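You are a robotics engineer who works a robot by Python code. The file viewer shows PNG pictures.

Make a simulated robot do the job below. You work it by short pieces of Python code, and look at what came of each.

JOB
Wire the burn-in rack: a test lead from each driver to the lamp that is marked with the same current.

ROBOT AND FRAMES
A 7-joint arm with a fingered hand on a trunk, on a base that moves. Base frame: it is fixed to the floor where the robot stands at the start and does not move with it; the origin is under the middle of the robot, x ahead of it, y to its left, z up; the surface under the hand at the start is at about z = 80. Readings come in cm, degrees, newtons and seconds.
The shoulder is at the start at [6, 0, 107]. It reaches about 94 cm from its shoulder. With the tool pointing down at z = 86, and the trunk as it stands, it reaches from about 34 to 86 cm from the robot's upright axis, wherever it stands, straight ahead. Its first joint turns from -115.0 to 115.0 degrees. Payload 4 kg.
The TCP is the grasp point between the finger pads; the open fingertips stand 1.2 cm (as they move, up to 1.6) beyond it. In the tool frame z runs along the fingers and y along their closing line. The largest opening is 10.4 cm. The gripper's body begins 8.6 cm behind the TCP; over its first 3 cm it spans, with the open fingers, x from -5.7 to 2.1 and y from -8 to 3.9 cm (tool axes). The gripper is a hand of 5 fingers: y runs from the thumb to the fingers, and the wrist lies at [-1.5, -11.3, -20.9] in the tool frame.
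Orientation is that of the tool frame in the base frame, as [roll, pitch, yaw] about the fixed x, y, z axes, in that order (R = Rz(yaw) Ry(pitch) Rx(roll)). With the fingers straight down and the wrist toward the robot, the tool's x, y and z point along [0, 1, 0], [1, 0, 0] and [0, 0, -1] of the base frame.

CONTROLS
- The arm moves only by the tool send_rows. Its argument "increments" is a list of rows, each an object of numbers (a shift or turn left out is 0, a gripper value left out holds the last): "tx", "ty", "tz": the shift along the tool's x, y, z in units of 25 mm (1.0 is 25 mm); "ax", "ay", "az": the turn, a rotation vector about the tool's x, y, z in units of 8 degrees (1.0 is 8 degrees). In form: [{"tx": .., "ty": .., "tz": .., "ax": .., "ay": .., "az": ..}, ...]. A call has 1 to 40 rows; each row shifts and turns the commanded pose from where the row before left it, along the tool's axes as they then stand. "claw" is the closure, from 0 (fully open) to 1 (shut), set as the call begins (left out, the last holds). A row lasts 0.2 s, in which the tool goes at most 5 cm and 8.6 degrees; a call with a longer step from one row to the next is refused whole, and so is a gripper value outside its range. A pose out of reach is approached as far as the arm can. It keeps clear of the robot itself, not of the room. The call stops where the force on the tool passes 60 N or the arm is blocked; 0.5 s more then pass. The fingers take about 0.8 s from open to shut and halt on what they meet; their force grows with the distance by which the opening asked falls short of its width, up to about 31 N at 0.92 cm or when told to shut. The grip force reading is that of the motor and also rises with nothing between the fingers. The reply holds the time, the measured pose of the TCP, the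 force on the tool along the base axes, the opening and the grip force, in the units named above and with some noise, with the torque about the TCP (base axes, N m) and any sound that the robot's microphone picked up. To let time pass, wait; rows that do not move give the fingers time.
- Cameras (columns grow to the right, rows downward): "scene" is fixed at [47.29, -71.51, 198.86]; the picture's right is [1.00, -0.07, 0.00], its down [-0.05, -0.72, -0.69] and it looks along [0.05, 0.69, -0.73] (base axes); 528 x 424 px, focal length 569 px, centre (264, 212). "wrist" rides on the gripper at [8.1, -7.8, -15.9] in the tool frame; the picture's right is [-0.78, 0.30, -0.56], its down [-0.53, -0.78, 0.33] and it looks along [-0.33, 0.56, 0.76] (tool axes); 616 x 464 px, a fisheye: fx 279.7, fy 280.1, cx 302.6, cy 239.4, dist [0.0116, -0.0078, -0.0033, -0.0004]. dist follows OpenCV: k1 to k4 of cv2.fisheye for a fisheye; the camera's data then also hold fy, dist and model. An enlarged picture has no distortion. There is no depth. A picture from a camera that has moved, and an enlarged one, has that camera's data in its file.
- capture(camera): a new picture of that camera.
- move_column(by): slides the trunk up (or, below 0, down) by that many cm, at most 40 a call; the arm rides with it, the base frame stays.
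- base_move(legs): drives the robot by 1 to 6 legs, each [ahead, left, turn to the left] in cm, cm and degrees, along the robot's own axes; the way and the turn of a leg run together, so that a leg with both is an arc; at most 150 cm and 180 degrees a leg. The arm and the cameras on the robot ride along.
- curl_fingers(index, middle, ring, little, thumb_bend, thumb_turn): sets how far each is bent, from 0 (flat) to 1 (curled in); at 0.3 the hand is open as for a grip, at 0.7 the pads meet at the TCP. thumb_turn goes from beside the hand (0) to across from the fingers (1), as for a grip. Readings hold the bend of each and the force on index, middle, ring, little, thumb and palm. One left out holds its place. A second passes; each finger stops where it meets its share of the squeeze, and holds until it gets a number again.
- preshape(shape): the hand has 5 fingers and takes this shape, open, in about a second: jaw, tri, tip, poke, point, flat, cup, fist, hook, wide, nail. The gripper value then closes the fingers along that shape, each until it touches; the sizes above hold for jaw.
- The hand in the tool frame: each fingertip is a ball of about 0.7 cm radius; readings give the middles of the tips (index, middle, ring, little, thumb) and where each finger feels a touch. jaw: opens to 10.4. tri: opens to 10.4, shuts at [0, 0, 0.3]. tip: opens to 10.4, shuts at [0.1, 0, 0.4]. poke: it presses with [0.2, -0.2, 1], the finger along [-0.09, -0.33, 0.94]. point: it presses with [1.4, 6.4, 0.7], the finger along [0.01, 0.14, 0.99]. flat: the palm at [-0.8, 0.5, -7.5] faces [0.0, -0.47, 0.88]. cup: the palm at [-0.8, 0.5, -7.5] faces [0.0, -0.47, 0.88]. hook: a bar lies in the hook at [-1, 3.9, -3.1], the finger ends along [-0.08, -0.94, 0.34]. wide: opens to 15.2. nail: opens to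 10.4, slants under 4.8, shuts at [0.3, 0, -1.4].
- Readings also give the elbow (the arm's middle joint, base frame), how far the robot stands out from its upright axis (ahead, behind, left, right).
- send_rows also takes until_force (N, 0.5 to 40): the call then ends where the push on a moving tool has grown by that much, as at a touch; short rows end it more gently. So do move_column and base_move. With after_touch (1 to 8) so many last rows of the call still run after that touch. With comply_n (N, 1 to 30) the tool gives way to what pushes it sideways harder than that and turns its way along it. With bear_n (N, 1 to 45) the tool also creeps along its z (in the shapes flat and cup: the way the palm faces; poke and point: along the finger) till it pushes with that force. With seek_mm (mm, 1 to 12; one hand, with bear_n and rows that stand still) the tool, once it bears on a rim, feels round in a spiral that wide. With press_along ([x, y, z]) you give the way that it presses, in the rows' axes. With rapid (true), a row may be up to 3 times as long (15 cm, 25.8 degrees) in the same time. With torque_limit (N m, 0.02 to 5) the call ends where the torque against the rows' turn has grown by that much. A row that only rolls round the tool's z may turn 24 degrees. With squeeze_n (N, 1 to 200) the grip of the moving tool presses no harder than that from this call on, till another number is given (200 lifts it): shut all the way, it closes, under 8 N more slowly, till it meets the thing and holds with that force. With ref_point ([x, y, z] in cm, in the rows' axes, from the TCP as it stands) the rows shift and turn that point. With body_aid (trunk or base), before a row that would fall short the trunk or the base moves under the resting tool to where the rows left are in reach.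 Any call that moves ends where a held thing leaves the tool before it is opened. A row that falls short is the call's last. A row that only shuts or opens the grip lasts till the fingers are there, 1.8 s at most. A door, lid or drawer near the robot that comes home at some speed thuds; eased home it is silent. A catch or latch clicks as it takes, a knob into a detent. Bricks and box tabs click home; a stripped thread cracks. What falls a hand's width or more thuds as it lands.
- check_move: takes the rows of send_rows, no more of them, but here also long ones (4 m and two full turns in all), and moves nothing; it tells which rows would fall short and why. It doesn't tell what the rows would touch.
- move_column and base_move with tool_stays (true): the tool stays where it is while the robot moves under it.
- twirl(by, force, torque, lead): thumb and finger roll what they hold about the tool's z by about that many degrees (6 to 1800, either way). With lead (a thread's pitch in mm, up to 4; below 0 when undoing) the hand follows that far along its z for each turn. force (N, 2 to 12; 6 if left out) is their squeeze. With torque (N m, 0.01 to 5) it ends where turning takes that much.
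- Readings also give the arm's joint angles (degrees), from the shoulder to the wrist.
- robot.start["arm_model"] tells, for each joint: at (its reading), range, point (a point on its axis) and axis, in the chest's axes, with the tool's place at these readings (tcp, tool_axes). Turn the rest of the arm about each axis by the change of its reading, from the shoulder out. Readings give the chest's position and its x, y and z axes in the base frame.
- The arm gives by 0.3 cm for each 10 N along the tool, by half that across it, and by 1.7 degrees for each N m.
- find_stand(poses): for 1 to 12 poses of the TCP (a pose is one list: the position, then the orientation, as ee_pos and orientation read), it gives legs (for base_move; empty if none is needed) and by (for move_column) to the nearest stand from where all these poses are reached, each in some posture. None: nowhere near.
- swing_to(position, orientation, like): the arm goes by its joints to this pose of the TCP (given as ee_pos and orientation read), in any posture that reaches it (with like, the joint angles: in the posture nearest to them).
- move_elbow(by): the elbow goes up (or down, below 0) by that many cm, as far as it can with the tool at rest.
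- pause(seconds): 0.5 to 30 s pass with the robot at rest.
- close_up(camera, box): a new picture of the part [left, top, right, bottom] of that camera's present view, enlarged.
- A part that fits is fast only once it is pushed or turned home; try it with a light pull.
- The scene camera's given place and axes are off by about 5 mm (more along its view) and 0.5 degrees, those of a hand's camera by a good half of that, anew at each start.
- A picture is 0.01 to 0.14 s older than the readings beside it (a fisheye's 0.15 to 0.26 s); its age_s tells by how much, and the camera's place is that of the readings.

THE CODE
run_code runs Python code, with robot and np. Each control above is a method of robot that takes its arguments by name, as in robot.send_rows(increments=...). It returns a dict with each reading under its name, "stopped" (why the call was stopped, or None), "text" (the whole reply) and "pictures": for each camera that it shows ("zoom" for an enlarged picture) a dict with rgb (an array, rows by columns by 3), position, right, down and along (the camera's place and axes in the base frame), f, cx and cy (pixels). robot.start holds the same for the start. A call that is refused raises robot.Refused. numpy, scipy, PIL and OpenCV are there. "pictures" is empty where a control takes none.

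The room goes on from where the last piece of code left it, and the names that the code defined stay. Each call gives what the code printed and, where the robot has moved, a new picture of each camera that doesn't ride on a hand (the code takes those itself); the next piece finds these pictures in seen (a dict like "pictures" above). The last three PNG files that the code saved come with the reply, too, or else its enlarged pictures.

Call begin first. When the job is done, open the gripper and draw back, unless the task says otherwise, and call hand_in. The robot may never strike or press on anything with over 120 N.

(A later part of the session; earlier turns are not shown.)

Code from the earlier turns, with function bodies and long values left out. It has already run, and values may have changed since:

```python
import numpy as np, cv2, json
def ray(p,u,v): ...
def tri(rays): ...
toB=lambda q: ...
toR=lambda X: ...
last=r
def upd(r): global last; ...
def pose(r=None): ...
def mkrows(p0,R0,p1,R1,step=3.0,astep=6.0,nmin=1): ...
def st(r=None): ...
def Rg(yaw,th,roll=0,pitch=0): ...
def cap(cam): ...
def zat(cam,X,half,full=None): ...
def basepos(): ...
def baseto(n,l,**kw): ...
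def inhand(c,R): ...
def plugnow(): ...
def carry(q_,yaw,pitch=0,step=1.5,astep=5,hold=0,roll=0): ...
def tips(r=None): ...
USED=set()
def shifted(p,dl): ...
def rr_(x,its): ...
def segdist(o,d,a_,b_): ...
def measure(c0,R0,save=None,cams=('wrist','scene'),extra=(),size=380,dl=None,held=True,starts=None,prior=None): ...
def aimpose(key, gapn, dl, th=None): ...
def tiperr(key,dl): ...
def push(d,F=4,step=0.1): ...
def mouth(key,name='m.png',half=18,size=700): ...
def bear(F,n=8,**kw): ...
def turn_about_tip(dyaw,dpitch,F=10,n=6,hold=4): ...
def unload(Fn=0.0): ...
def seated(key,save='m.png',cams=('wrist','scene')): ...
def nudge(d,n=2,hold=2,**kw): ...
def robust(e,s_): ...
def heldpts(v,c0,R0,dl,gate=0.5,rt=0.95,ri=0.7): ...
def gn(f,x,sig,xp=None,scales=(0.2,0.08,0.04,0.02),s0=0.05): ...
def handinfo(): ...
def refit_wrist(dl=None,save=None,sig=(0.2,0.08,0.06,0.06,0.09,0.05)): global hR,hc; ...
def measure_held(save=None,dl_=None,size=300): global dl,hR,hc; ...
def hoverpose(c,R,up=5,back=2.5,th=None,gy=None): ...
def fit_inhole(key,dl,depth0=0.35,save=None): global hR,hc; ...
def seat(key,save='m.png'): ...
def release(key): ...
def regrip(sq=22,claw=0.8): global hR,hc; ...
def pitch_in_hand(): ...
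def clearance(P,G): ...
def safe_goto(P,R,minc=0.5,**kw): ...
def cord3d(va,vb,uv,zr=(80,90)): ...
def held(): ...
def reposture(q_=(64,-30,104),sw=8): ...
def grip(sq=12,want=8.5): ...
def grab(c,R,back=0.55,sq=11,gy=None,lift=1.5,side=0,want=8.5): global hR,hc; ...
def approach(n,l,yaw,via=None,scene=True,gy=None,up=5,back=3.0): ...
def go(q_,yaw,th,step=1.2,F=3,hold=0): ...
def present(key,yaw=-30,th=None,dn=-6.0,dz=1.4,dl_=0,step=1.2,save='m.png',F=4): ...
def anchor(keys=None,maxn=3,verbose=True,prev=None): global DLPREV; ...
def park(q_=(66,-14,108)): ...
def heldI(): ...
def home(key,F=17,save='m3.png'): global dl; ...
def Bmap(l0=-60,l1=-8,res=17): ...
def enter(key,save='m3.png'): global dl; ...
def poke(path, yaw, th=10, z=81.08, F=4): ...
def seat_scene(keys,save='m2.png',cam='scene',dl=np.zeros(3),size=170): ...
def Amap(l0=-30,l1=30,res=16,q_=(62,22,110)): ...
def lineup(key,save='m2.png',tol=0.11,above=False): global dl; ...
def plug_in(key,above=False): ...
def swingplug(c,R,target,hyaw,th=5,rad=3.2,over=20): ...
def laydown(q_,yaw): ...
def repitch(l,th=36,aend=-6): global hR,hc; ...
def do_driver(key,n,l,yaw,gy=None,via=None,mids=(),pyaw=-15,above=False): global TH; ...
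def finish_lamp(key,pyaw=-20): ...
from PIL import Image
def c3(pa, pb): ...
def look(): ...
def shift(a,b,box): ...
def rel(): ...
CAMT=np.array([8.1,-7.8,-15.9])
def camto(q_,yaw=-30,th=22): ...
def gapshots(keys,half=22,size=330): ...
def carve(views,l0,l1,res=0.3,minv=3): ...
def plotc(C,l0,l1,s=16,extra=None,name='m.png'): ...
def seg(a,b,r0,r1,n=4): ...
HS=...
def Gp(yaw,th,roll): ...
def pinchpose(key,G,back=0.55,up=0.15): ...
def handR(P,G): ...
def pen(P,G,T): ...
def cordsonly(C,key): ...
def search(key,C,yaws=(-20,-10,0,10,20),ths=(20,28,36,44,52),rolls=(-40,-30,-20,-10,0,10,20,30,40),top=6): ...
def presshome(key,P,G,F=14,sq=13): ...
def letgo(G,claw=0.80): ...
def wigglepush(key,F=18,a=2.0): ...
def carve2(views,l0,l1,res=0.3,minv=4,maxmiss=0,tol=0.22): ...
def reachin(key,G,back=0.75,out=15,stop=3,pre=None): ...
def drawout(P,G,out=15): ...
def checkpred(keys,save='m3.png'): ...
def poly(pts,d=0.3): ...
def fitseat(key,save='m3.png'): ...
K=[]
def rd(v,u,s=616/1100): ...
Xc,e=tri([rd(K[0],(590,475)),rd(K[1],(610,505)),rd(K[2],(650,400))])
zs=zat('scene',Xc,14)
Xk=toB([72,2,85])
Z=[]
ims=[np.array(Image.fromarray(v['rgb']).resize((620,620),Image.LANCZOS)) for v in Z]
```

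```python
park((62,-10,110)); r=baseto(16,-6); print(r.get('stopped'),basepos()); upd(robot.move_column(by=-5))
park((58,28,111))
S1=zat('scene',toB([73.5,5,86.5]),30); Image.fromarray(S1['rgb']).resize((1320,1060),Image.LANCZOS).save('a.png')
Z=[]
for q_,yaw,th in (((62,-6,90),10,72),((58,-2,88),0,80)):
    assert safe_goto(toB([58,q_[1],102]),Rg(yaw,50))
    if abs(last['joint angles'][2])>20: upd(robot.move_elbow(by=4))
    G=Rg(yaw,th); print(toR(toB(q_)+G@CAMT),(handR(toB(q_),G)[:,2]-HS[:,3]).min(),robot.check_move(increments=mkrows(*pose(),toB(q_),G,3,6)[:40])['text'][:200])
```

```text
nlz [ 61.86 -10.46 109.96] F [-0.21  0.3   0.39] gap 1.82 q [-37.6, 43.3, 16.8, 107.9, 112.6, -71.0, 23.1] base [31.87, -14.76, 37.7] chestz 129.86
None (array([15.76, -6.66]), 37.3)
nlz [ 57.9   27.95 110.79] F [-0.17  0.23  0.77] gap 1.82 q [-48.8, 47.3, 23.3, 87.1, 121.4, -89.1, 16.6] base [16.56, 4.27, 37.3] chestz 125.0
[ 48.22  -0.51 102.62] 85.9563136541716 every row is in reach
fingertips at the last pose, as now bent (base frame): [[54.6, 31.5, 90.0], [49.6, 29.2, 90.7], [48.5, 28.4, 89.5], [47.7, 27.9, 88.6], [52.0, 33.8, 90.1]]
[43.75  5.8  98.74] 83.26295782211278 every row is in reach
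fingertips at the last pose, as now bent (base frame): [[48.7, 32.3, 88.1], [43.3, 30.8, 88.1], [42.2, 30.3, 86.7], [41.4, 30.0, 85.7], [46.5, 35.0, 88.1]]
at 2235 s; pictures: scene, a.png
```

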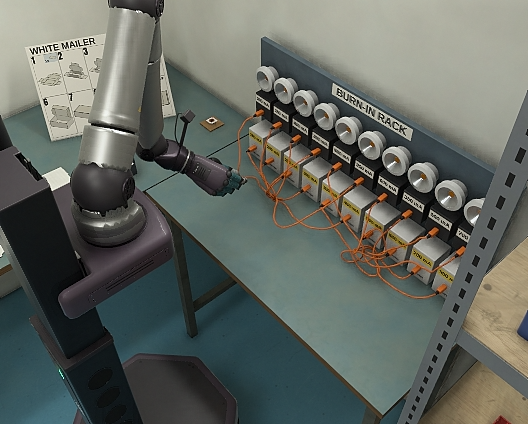

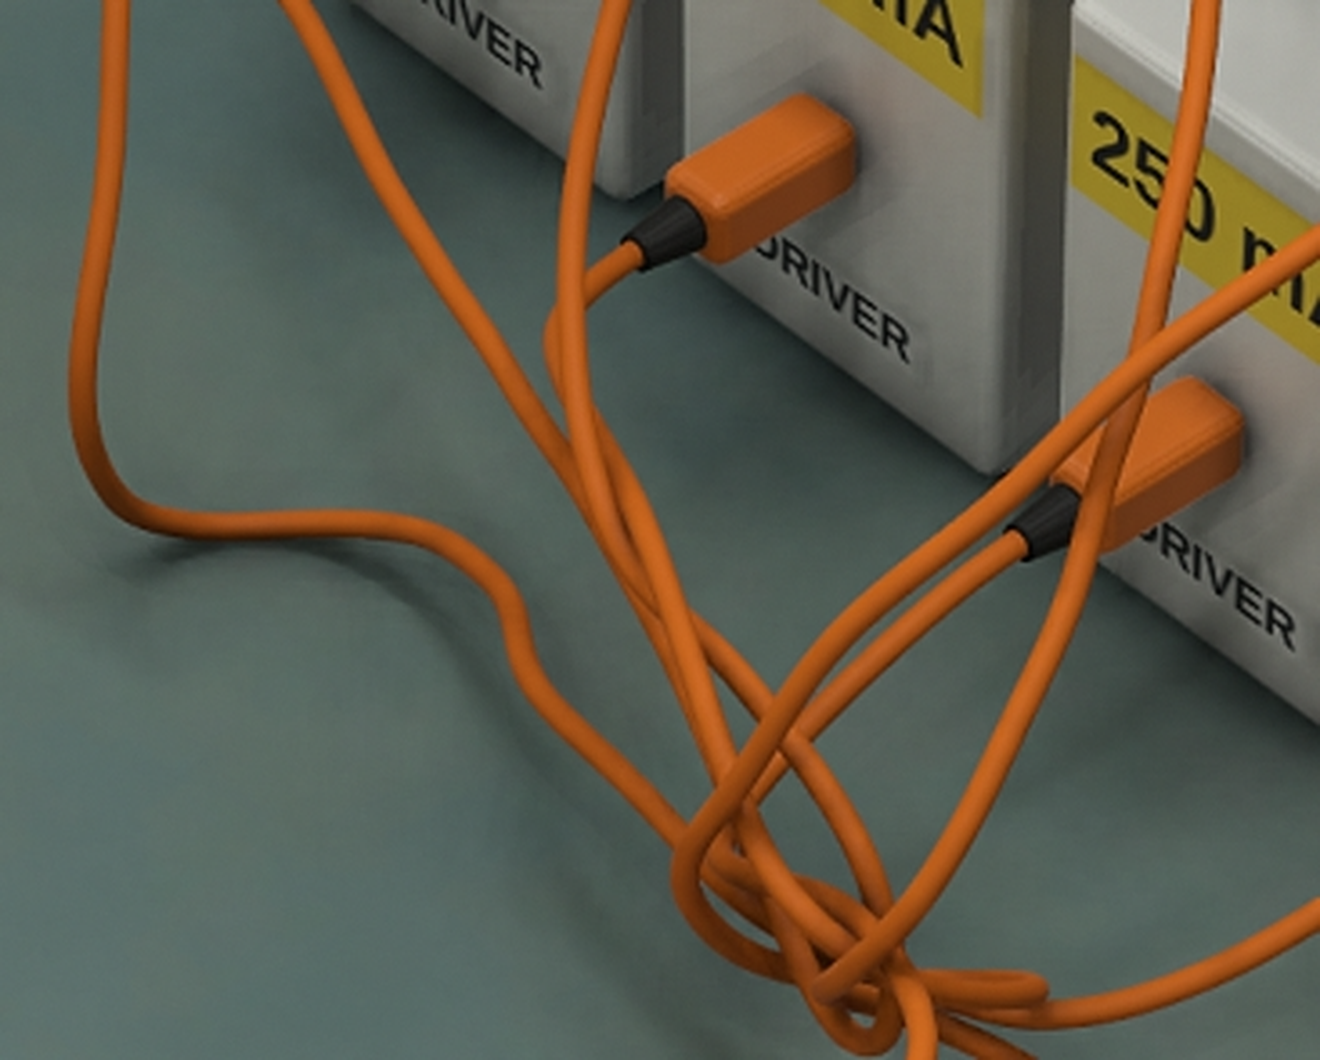

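```python
Xt=toB([74.5,6,87]); Z=[]
for q_,yaw,th in (((62,-3,90),15,65),((65,-2,96),30,45),((70,-3,99),5,30),((64,3,92),-10,58)):
    assert safe_goto(toB([60,q_[1],101]),Rg(yaw,45))
    if abs(last['joint angles'][2])>20: upd(robot.move_elbow(by=4))
    r=safe_goto(toB(q_),Rg(yaw,th),step=1.5,hold=3,until_force=2.5); assert r and not r.get('stopped'); Z.append(zat('wrist',Xt,52))
    assert safe_goto(toB([60,q_[1],101]),Rg(yaw,45))
ims=[np.array(Image.fromarray(v['rgb']).resize((850,850),Image.LANCZOS)) for v in Z]
Image.fromarray(np.hstack(ims[:2])).save('a.png'); Image.fromarray(np.hstack(ims[2:])).save('b.png')
```

```text
at 2265 s; pictures: scene, a.png, b.png
```

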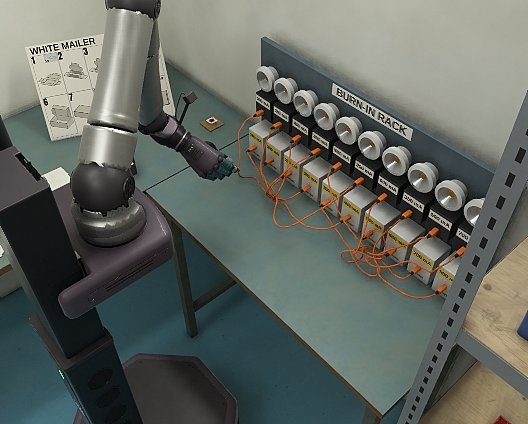

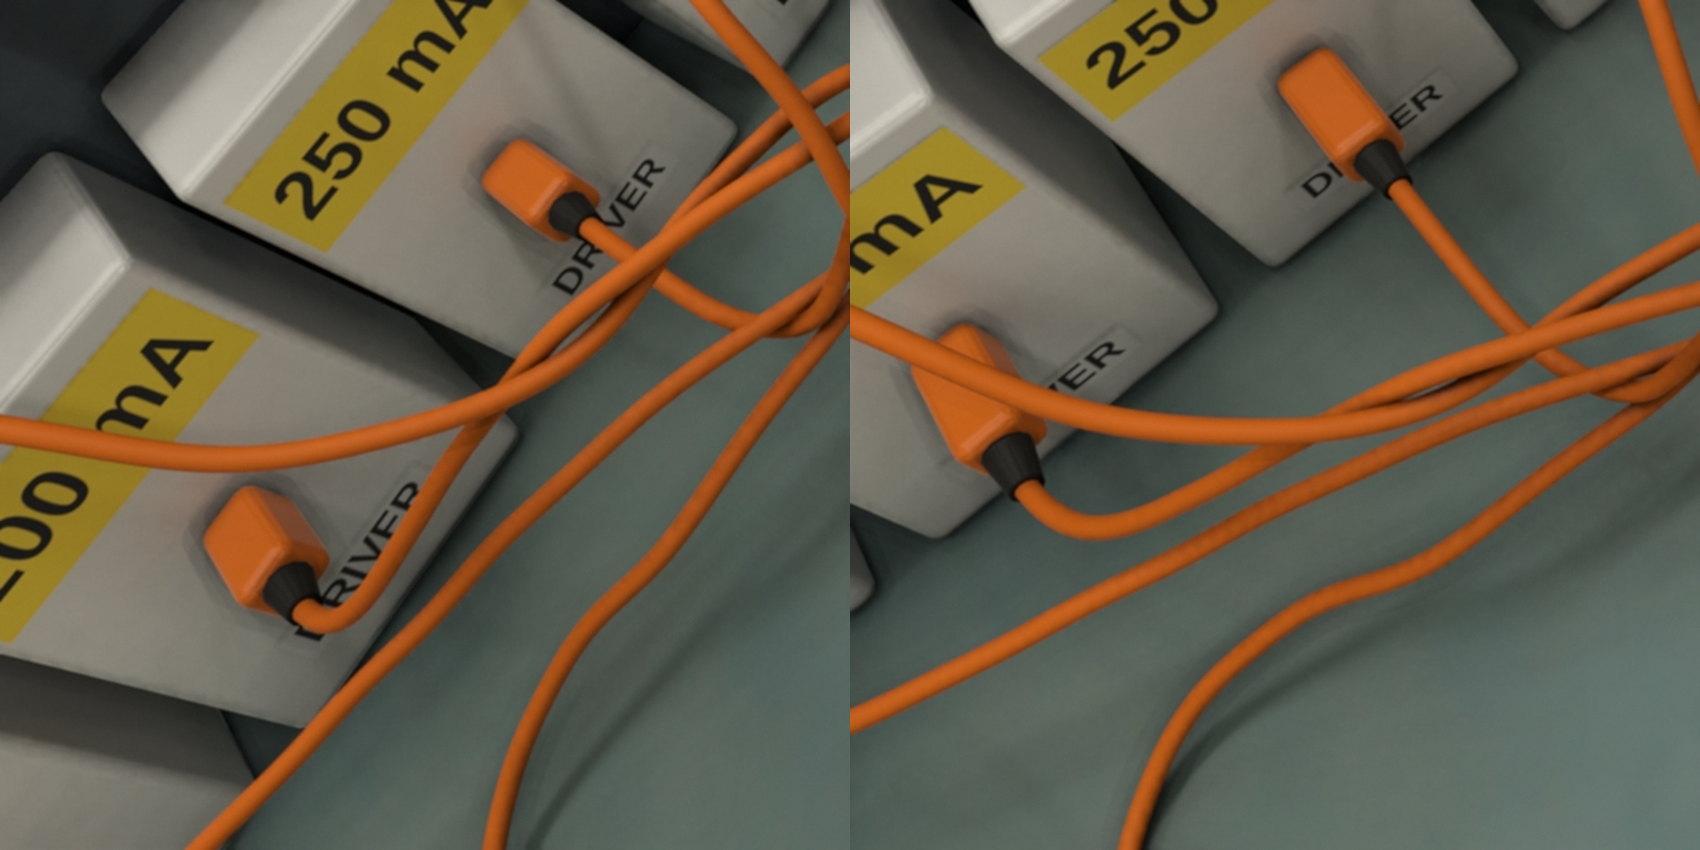

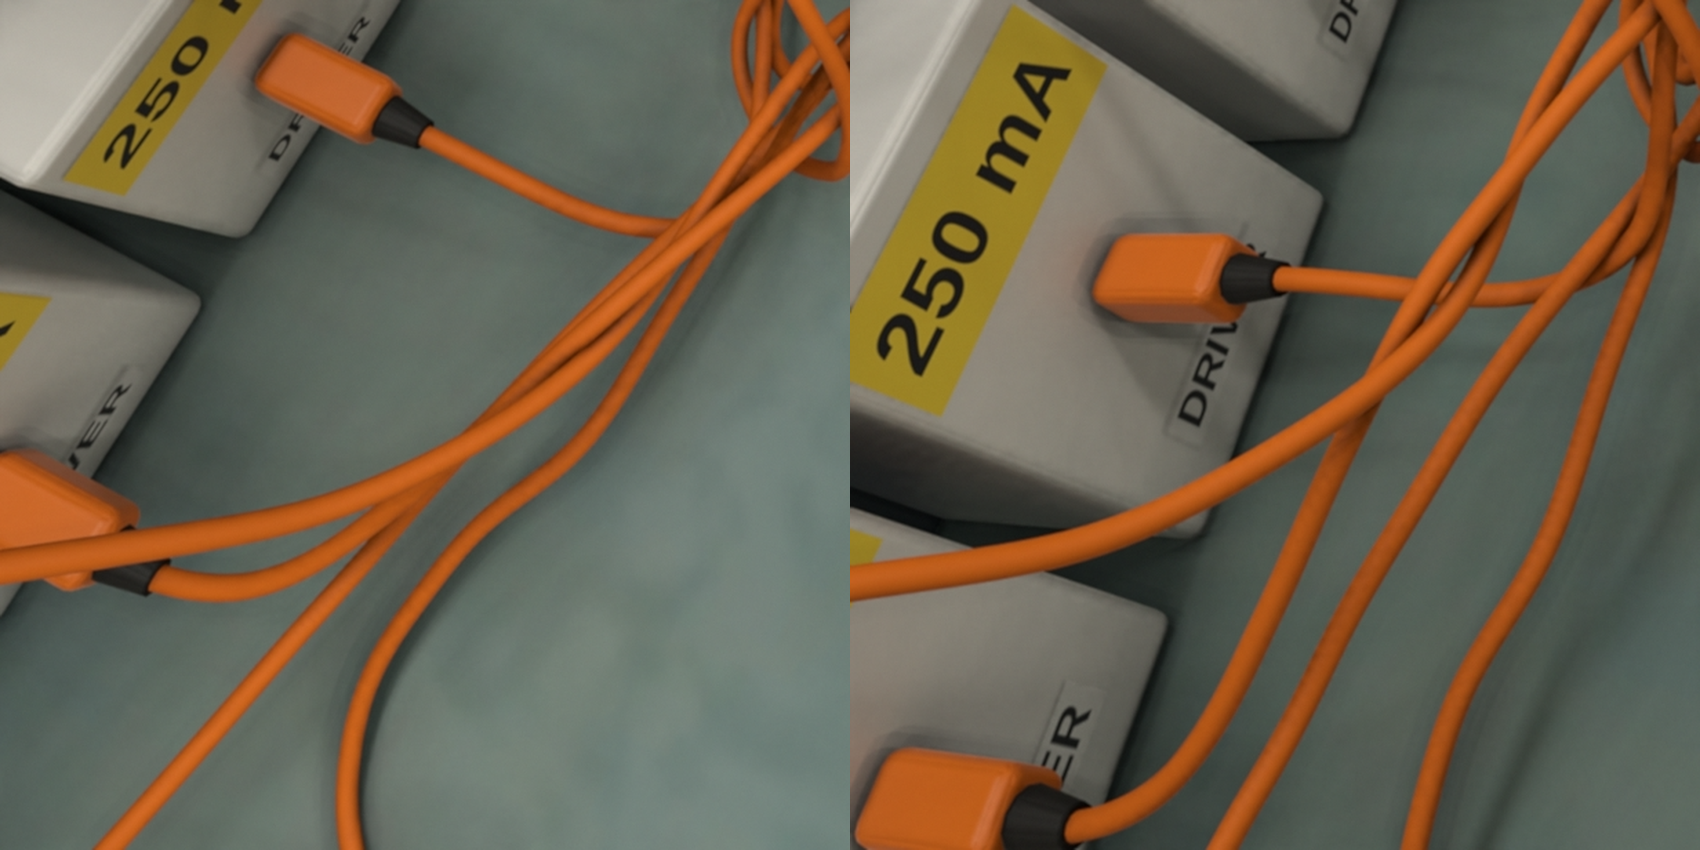

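```python
park((58,28,111))
seat_scene(sorted(USED))
full=cap('scene'); ims=[]
for l_ in (10,-18,-42):
    v=zat('scene',toB([83,l_,92]),62,full); ims.append(np.array(Image.fromarray(v['rgb']).resize((660,530),Image.LANCZOS)))
Image.fromarray(np.hstack(ims)).save('a.png')
```

```text
nlz [ 58.03  27.85 111.28] F [-0.37  0.71  0.94] gap 1.82 q [-49.5, 46.0, 21.7, 87.0, 122.8, -88.7, 15.2] base [16.56, 4.27, 37.3] chestz 124.79
SEAT ('D', 0) depth 0.92 [-0.5  0.8  2. ] 336 400
SEAT ('D', 1) depth 0.95 [ 0.4  0.1 -2.2] 334 400
SEAT ('D', 2) depth 0.95 [ 0.3 -0.1 -0.4] 189 400
SEAT ('D', 3) depth 0.94 [-0.  -0.2 36.2] 309 400
SEAT ('D', 4) depth 0.96 [ 0.2  0.6 -1. ] 205 400
SEAT ('D', 5) depth 0.94 [-0.9  1.  -0.4] 319 400
SEAT ('D', 6) depth 0.91 [-0.5 -0.3 -1.1] 58 400
SEAT ('D', 7) depth 0.95 [-0.4 -0.5 -0.7] 226 400
SEAT ('D', 8) depth 0.93 [-0.3 -0.3  0.5] 250 400
SEAT ('D', 9) depth 0.91 [-2.8  1.1 -3.4] 338 400
SEAT ('L', 0) depth 0.96 [-1.2  0.2 -4.7] 341 400
SEAT ('L', 1) depth 0.94 [-2.1  0.2  1.3] 336 400
SEAT ('L', 2) depth 0.93 [ 2.7  1.4 -0.2] 327 400
SEAT ('L', 3) depth 0.93 [-2.5 -0.2 -3.6] 331 400
SEAT ('L', 4) depth 0.95 [ 0.9  1.6 -2.5] 329 400
SEAT ('L', 5) depth 0.96 [-0.4  0.5 -5.2] 331 400
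SEAT ('L', 6) depth 0.92 [ 0.8  2.7 -0.3] 337 400
SEAT ('L', 7) depth 0.96 [-1.2  0.8 -0.8] 337 400
SEAT ('L', 8) depth 0.97 [-0.2  0.9 -4.2] 334 400
SEAT ('L', 9) depth 0.94 [-1.5  2.1  2.1] 238 400
at 2268 s; pictures: scene, m2.png, a.png
```

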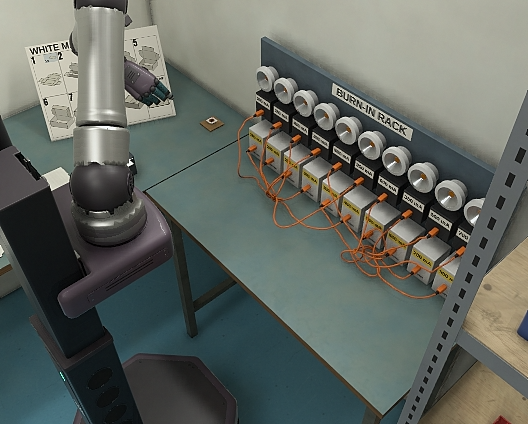

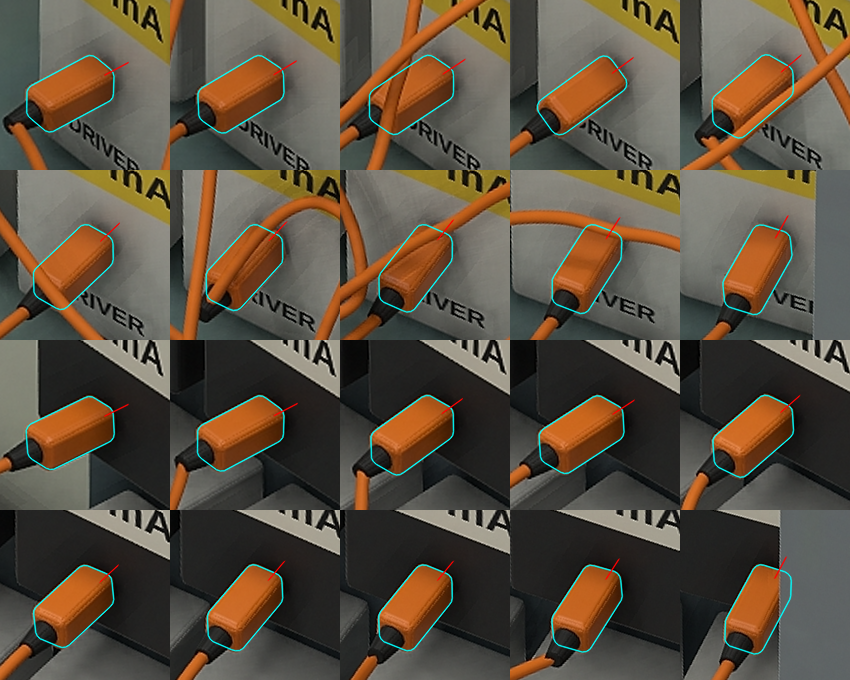

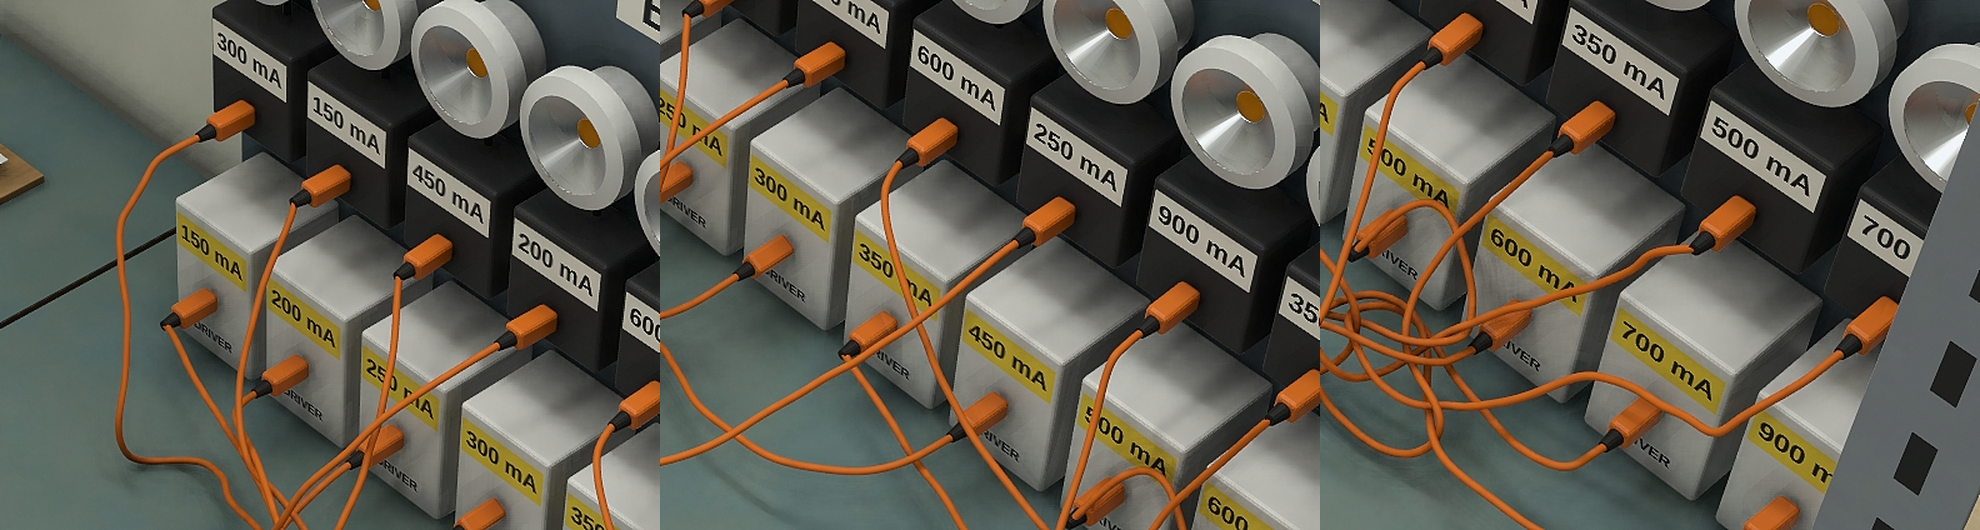

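```python
assert safe_goto(toB([54,14,114]),Rg(0,38))
upd(robot.send_rows(increments=[{}]*5,claw=0.0)); upd(robot.pause(seconds=15)); st()
now=robot.capture(camera='scene')['pictures']['scene']['rgb']; s0=robot.start['pictures']['scene']['rgb']
Image.fromarray(np.hstack([s0,now])).resize((1900,763),Image.LANCZOS).save('a.png')
seat_scene(sorted(USED),save=None)
```

```text
nlz [ 54.    14.27 114.14] F [-0.01 -0.   -0.03] gap 9.73 q [-41.1, 26.2, 23.3, 116.1, 123.5, -79.1, 19.9] base [16.56, 4.27, 37.3] chestz 124.75
SEAT ('D', 0) depth 0.92 [-0.4  0.8  1.9] 334 400
SEAT ('D', 1) depth 0.95 [ 0.3  0.2 -1.3] 333 400
SEAT ('D', 2) depth 0.95 [ 0.1  0.2 -0.2] 190 400
SEAT ('D', 3) depth 0.94 [-0.3 -0.1 35.2] 309 400
SEAT ('D', 4) depth 0.97 [ 0.2  0.6 -1.2] 206 400
SEAT ('D', 5) depth 0.94 [-0.8  0.8 -0.4] 316 400
SEAT ('D', 6) depth 0.92 [-0.4 -0.2 -3.6] 58 400
SEAT ('D', 7) depth 0.96 [-0.7  0.2 -0.6] 223 400
SEAT ('D', 8) depth 0.93 [-0.3 -0.2  0.5] 247 400
SEAT ('D', 9) depth 0.91 [-2.8  1.  -3.4] 337 400
SEAT ('L', 0) depth 0.95 [-1.  -0.1 -3.7] 341 400
SEAT ('L', 1) depth 0.94 [-2.   0.1  1.2] 336 400
SEAT ('L', 2) depth 0.93 [ 2.7  1.4 -0.2] 330 400
SEAT ('L', 3) depth 0.93 [-2.4 -0.3 -3.3] 332 400
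SEAT ('L', 4) depth 0.95 [ 0.9  1.6 -2.7] 334 400
SEAT ('L', 5) depth 0.96 [-0.5  0.7 -5.3] 334 400
SEAT ('L', 6) depth 0.92 [ 0.7  3.  -0.4] 338 400
SEAT ('L', 7) depth 0.96 [-1.2  0.9 -0.9] 338 400
SEAT ('L', 8) depth 0.97 [-0.3  0.9 -4.1] 335 400
SEAT ('L', 9) depth 0.94 [-1.5  1.9  2.1] 238 400
at 2301 s; pictures: scene, a.png
```

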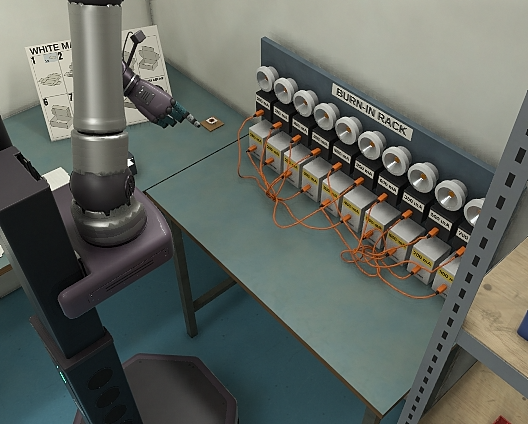

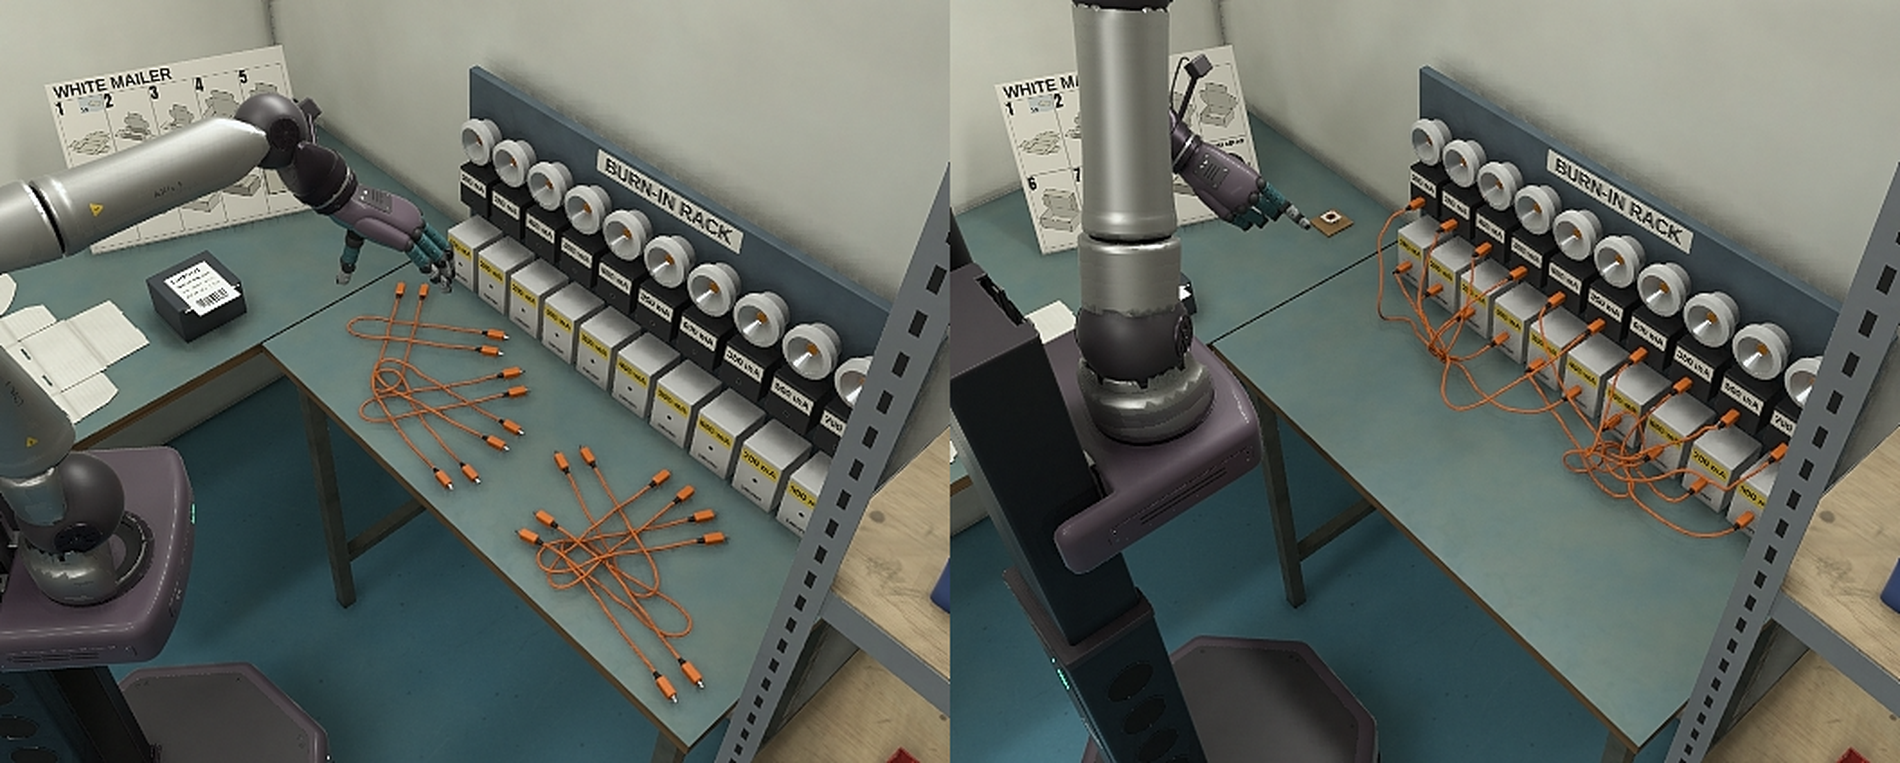

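Request:
hand_in()

```text
Handed in.
```

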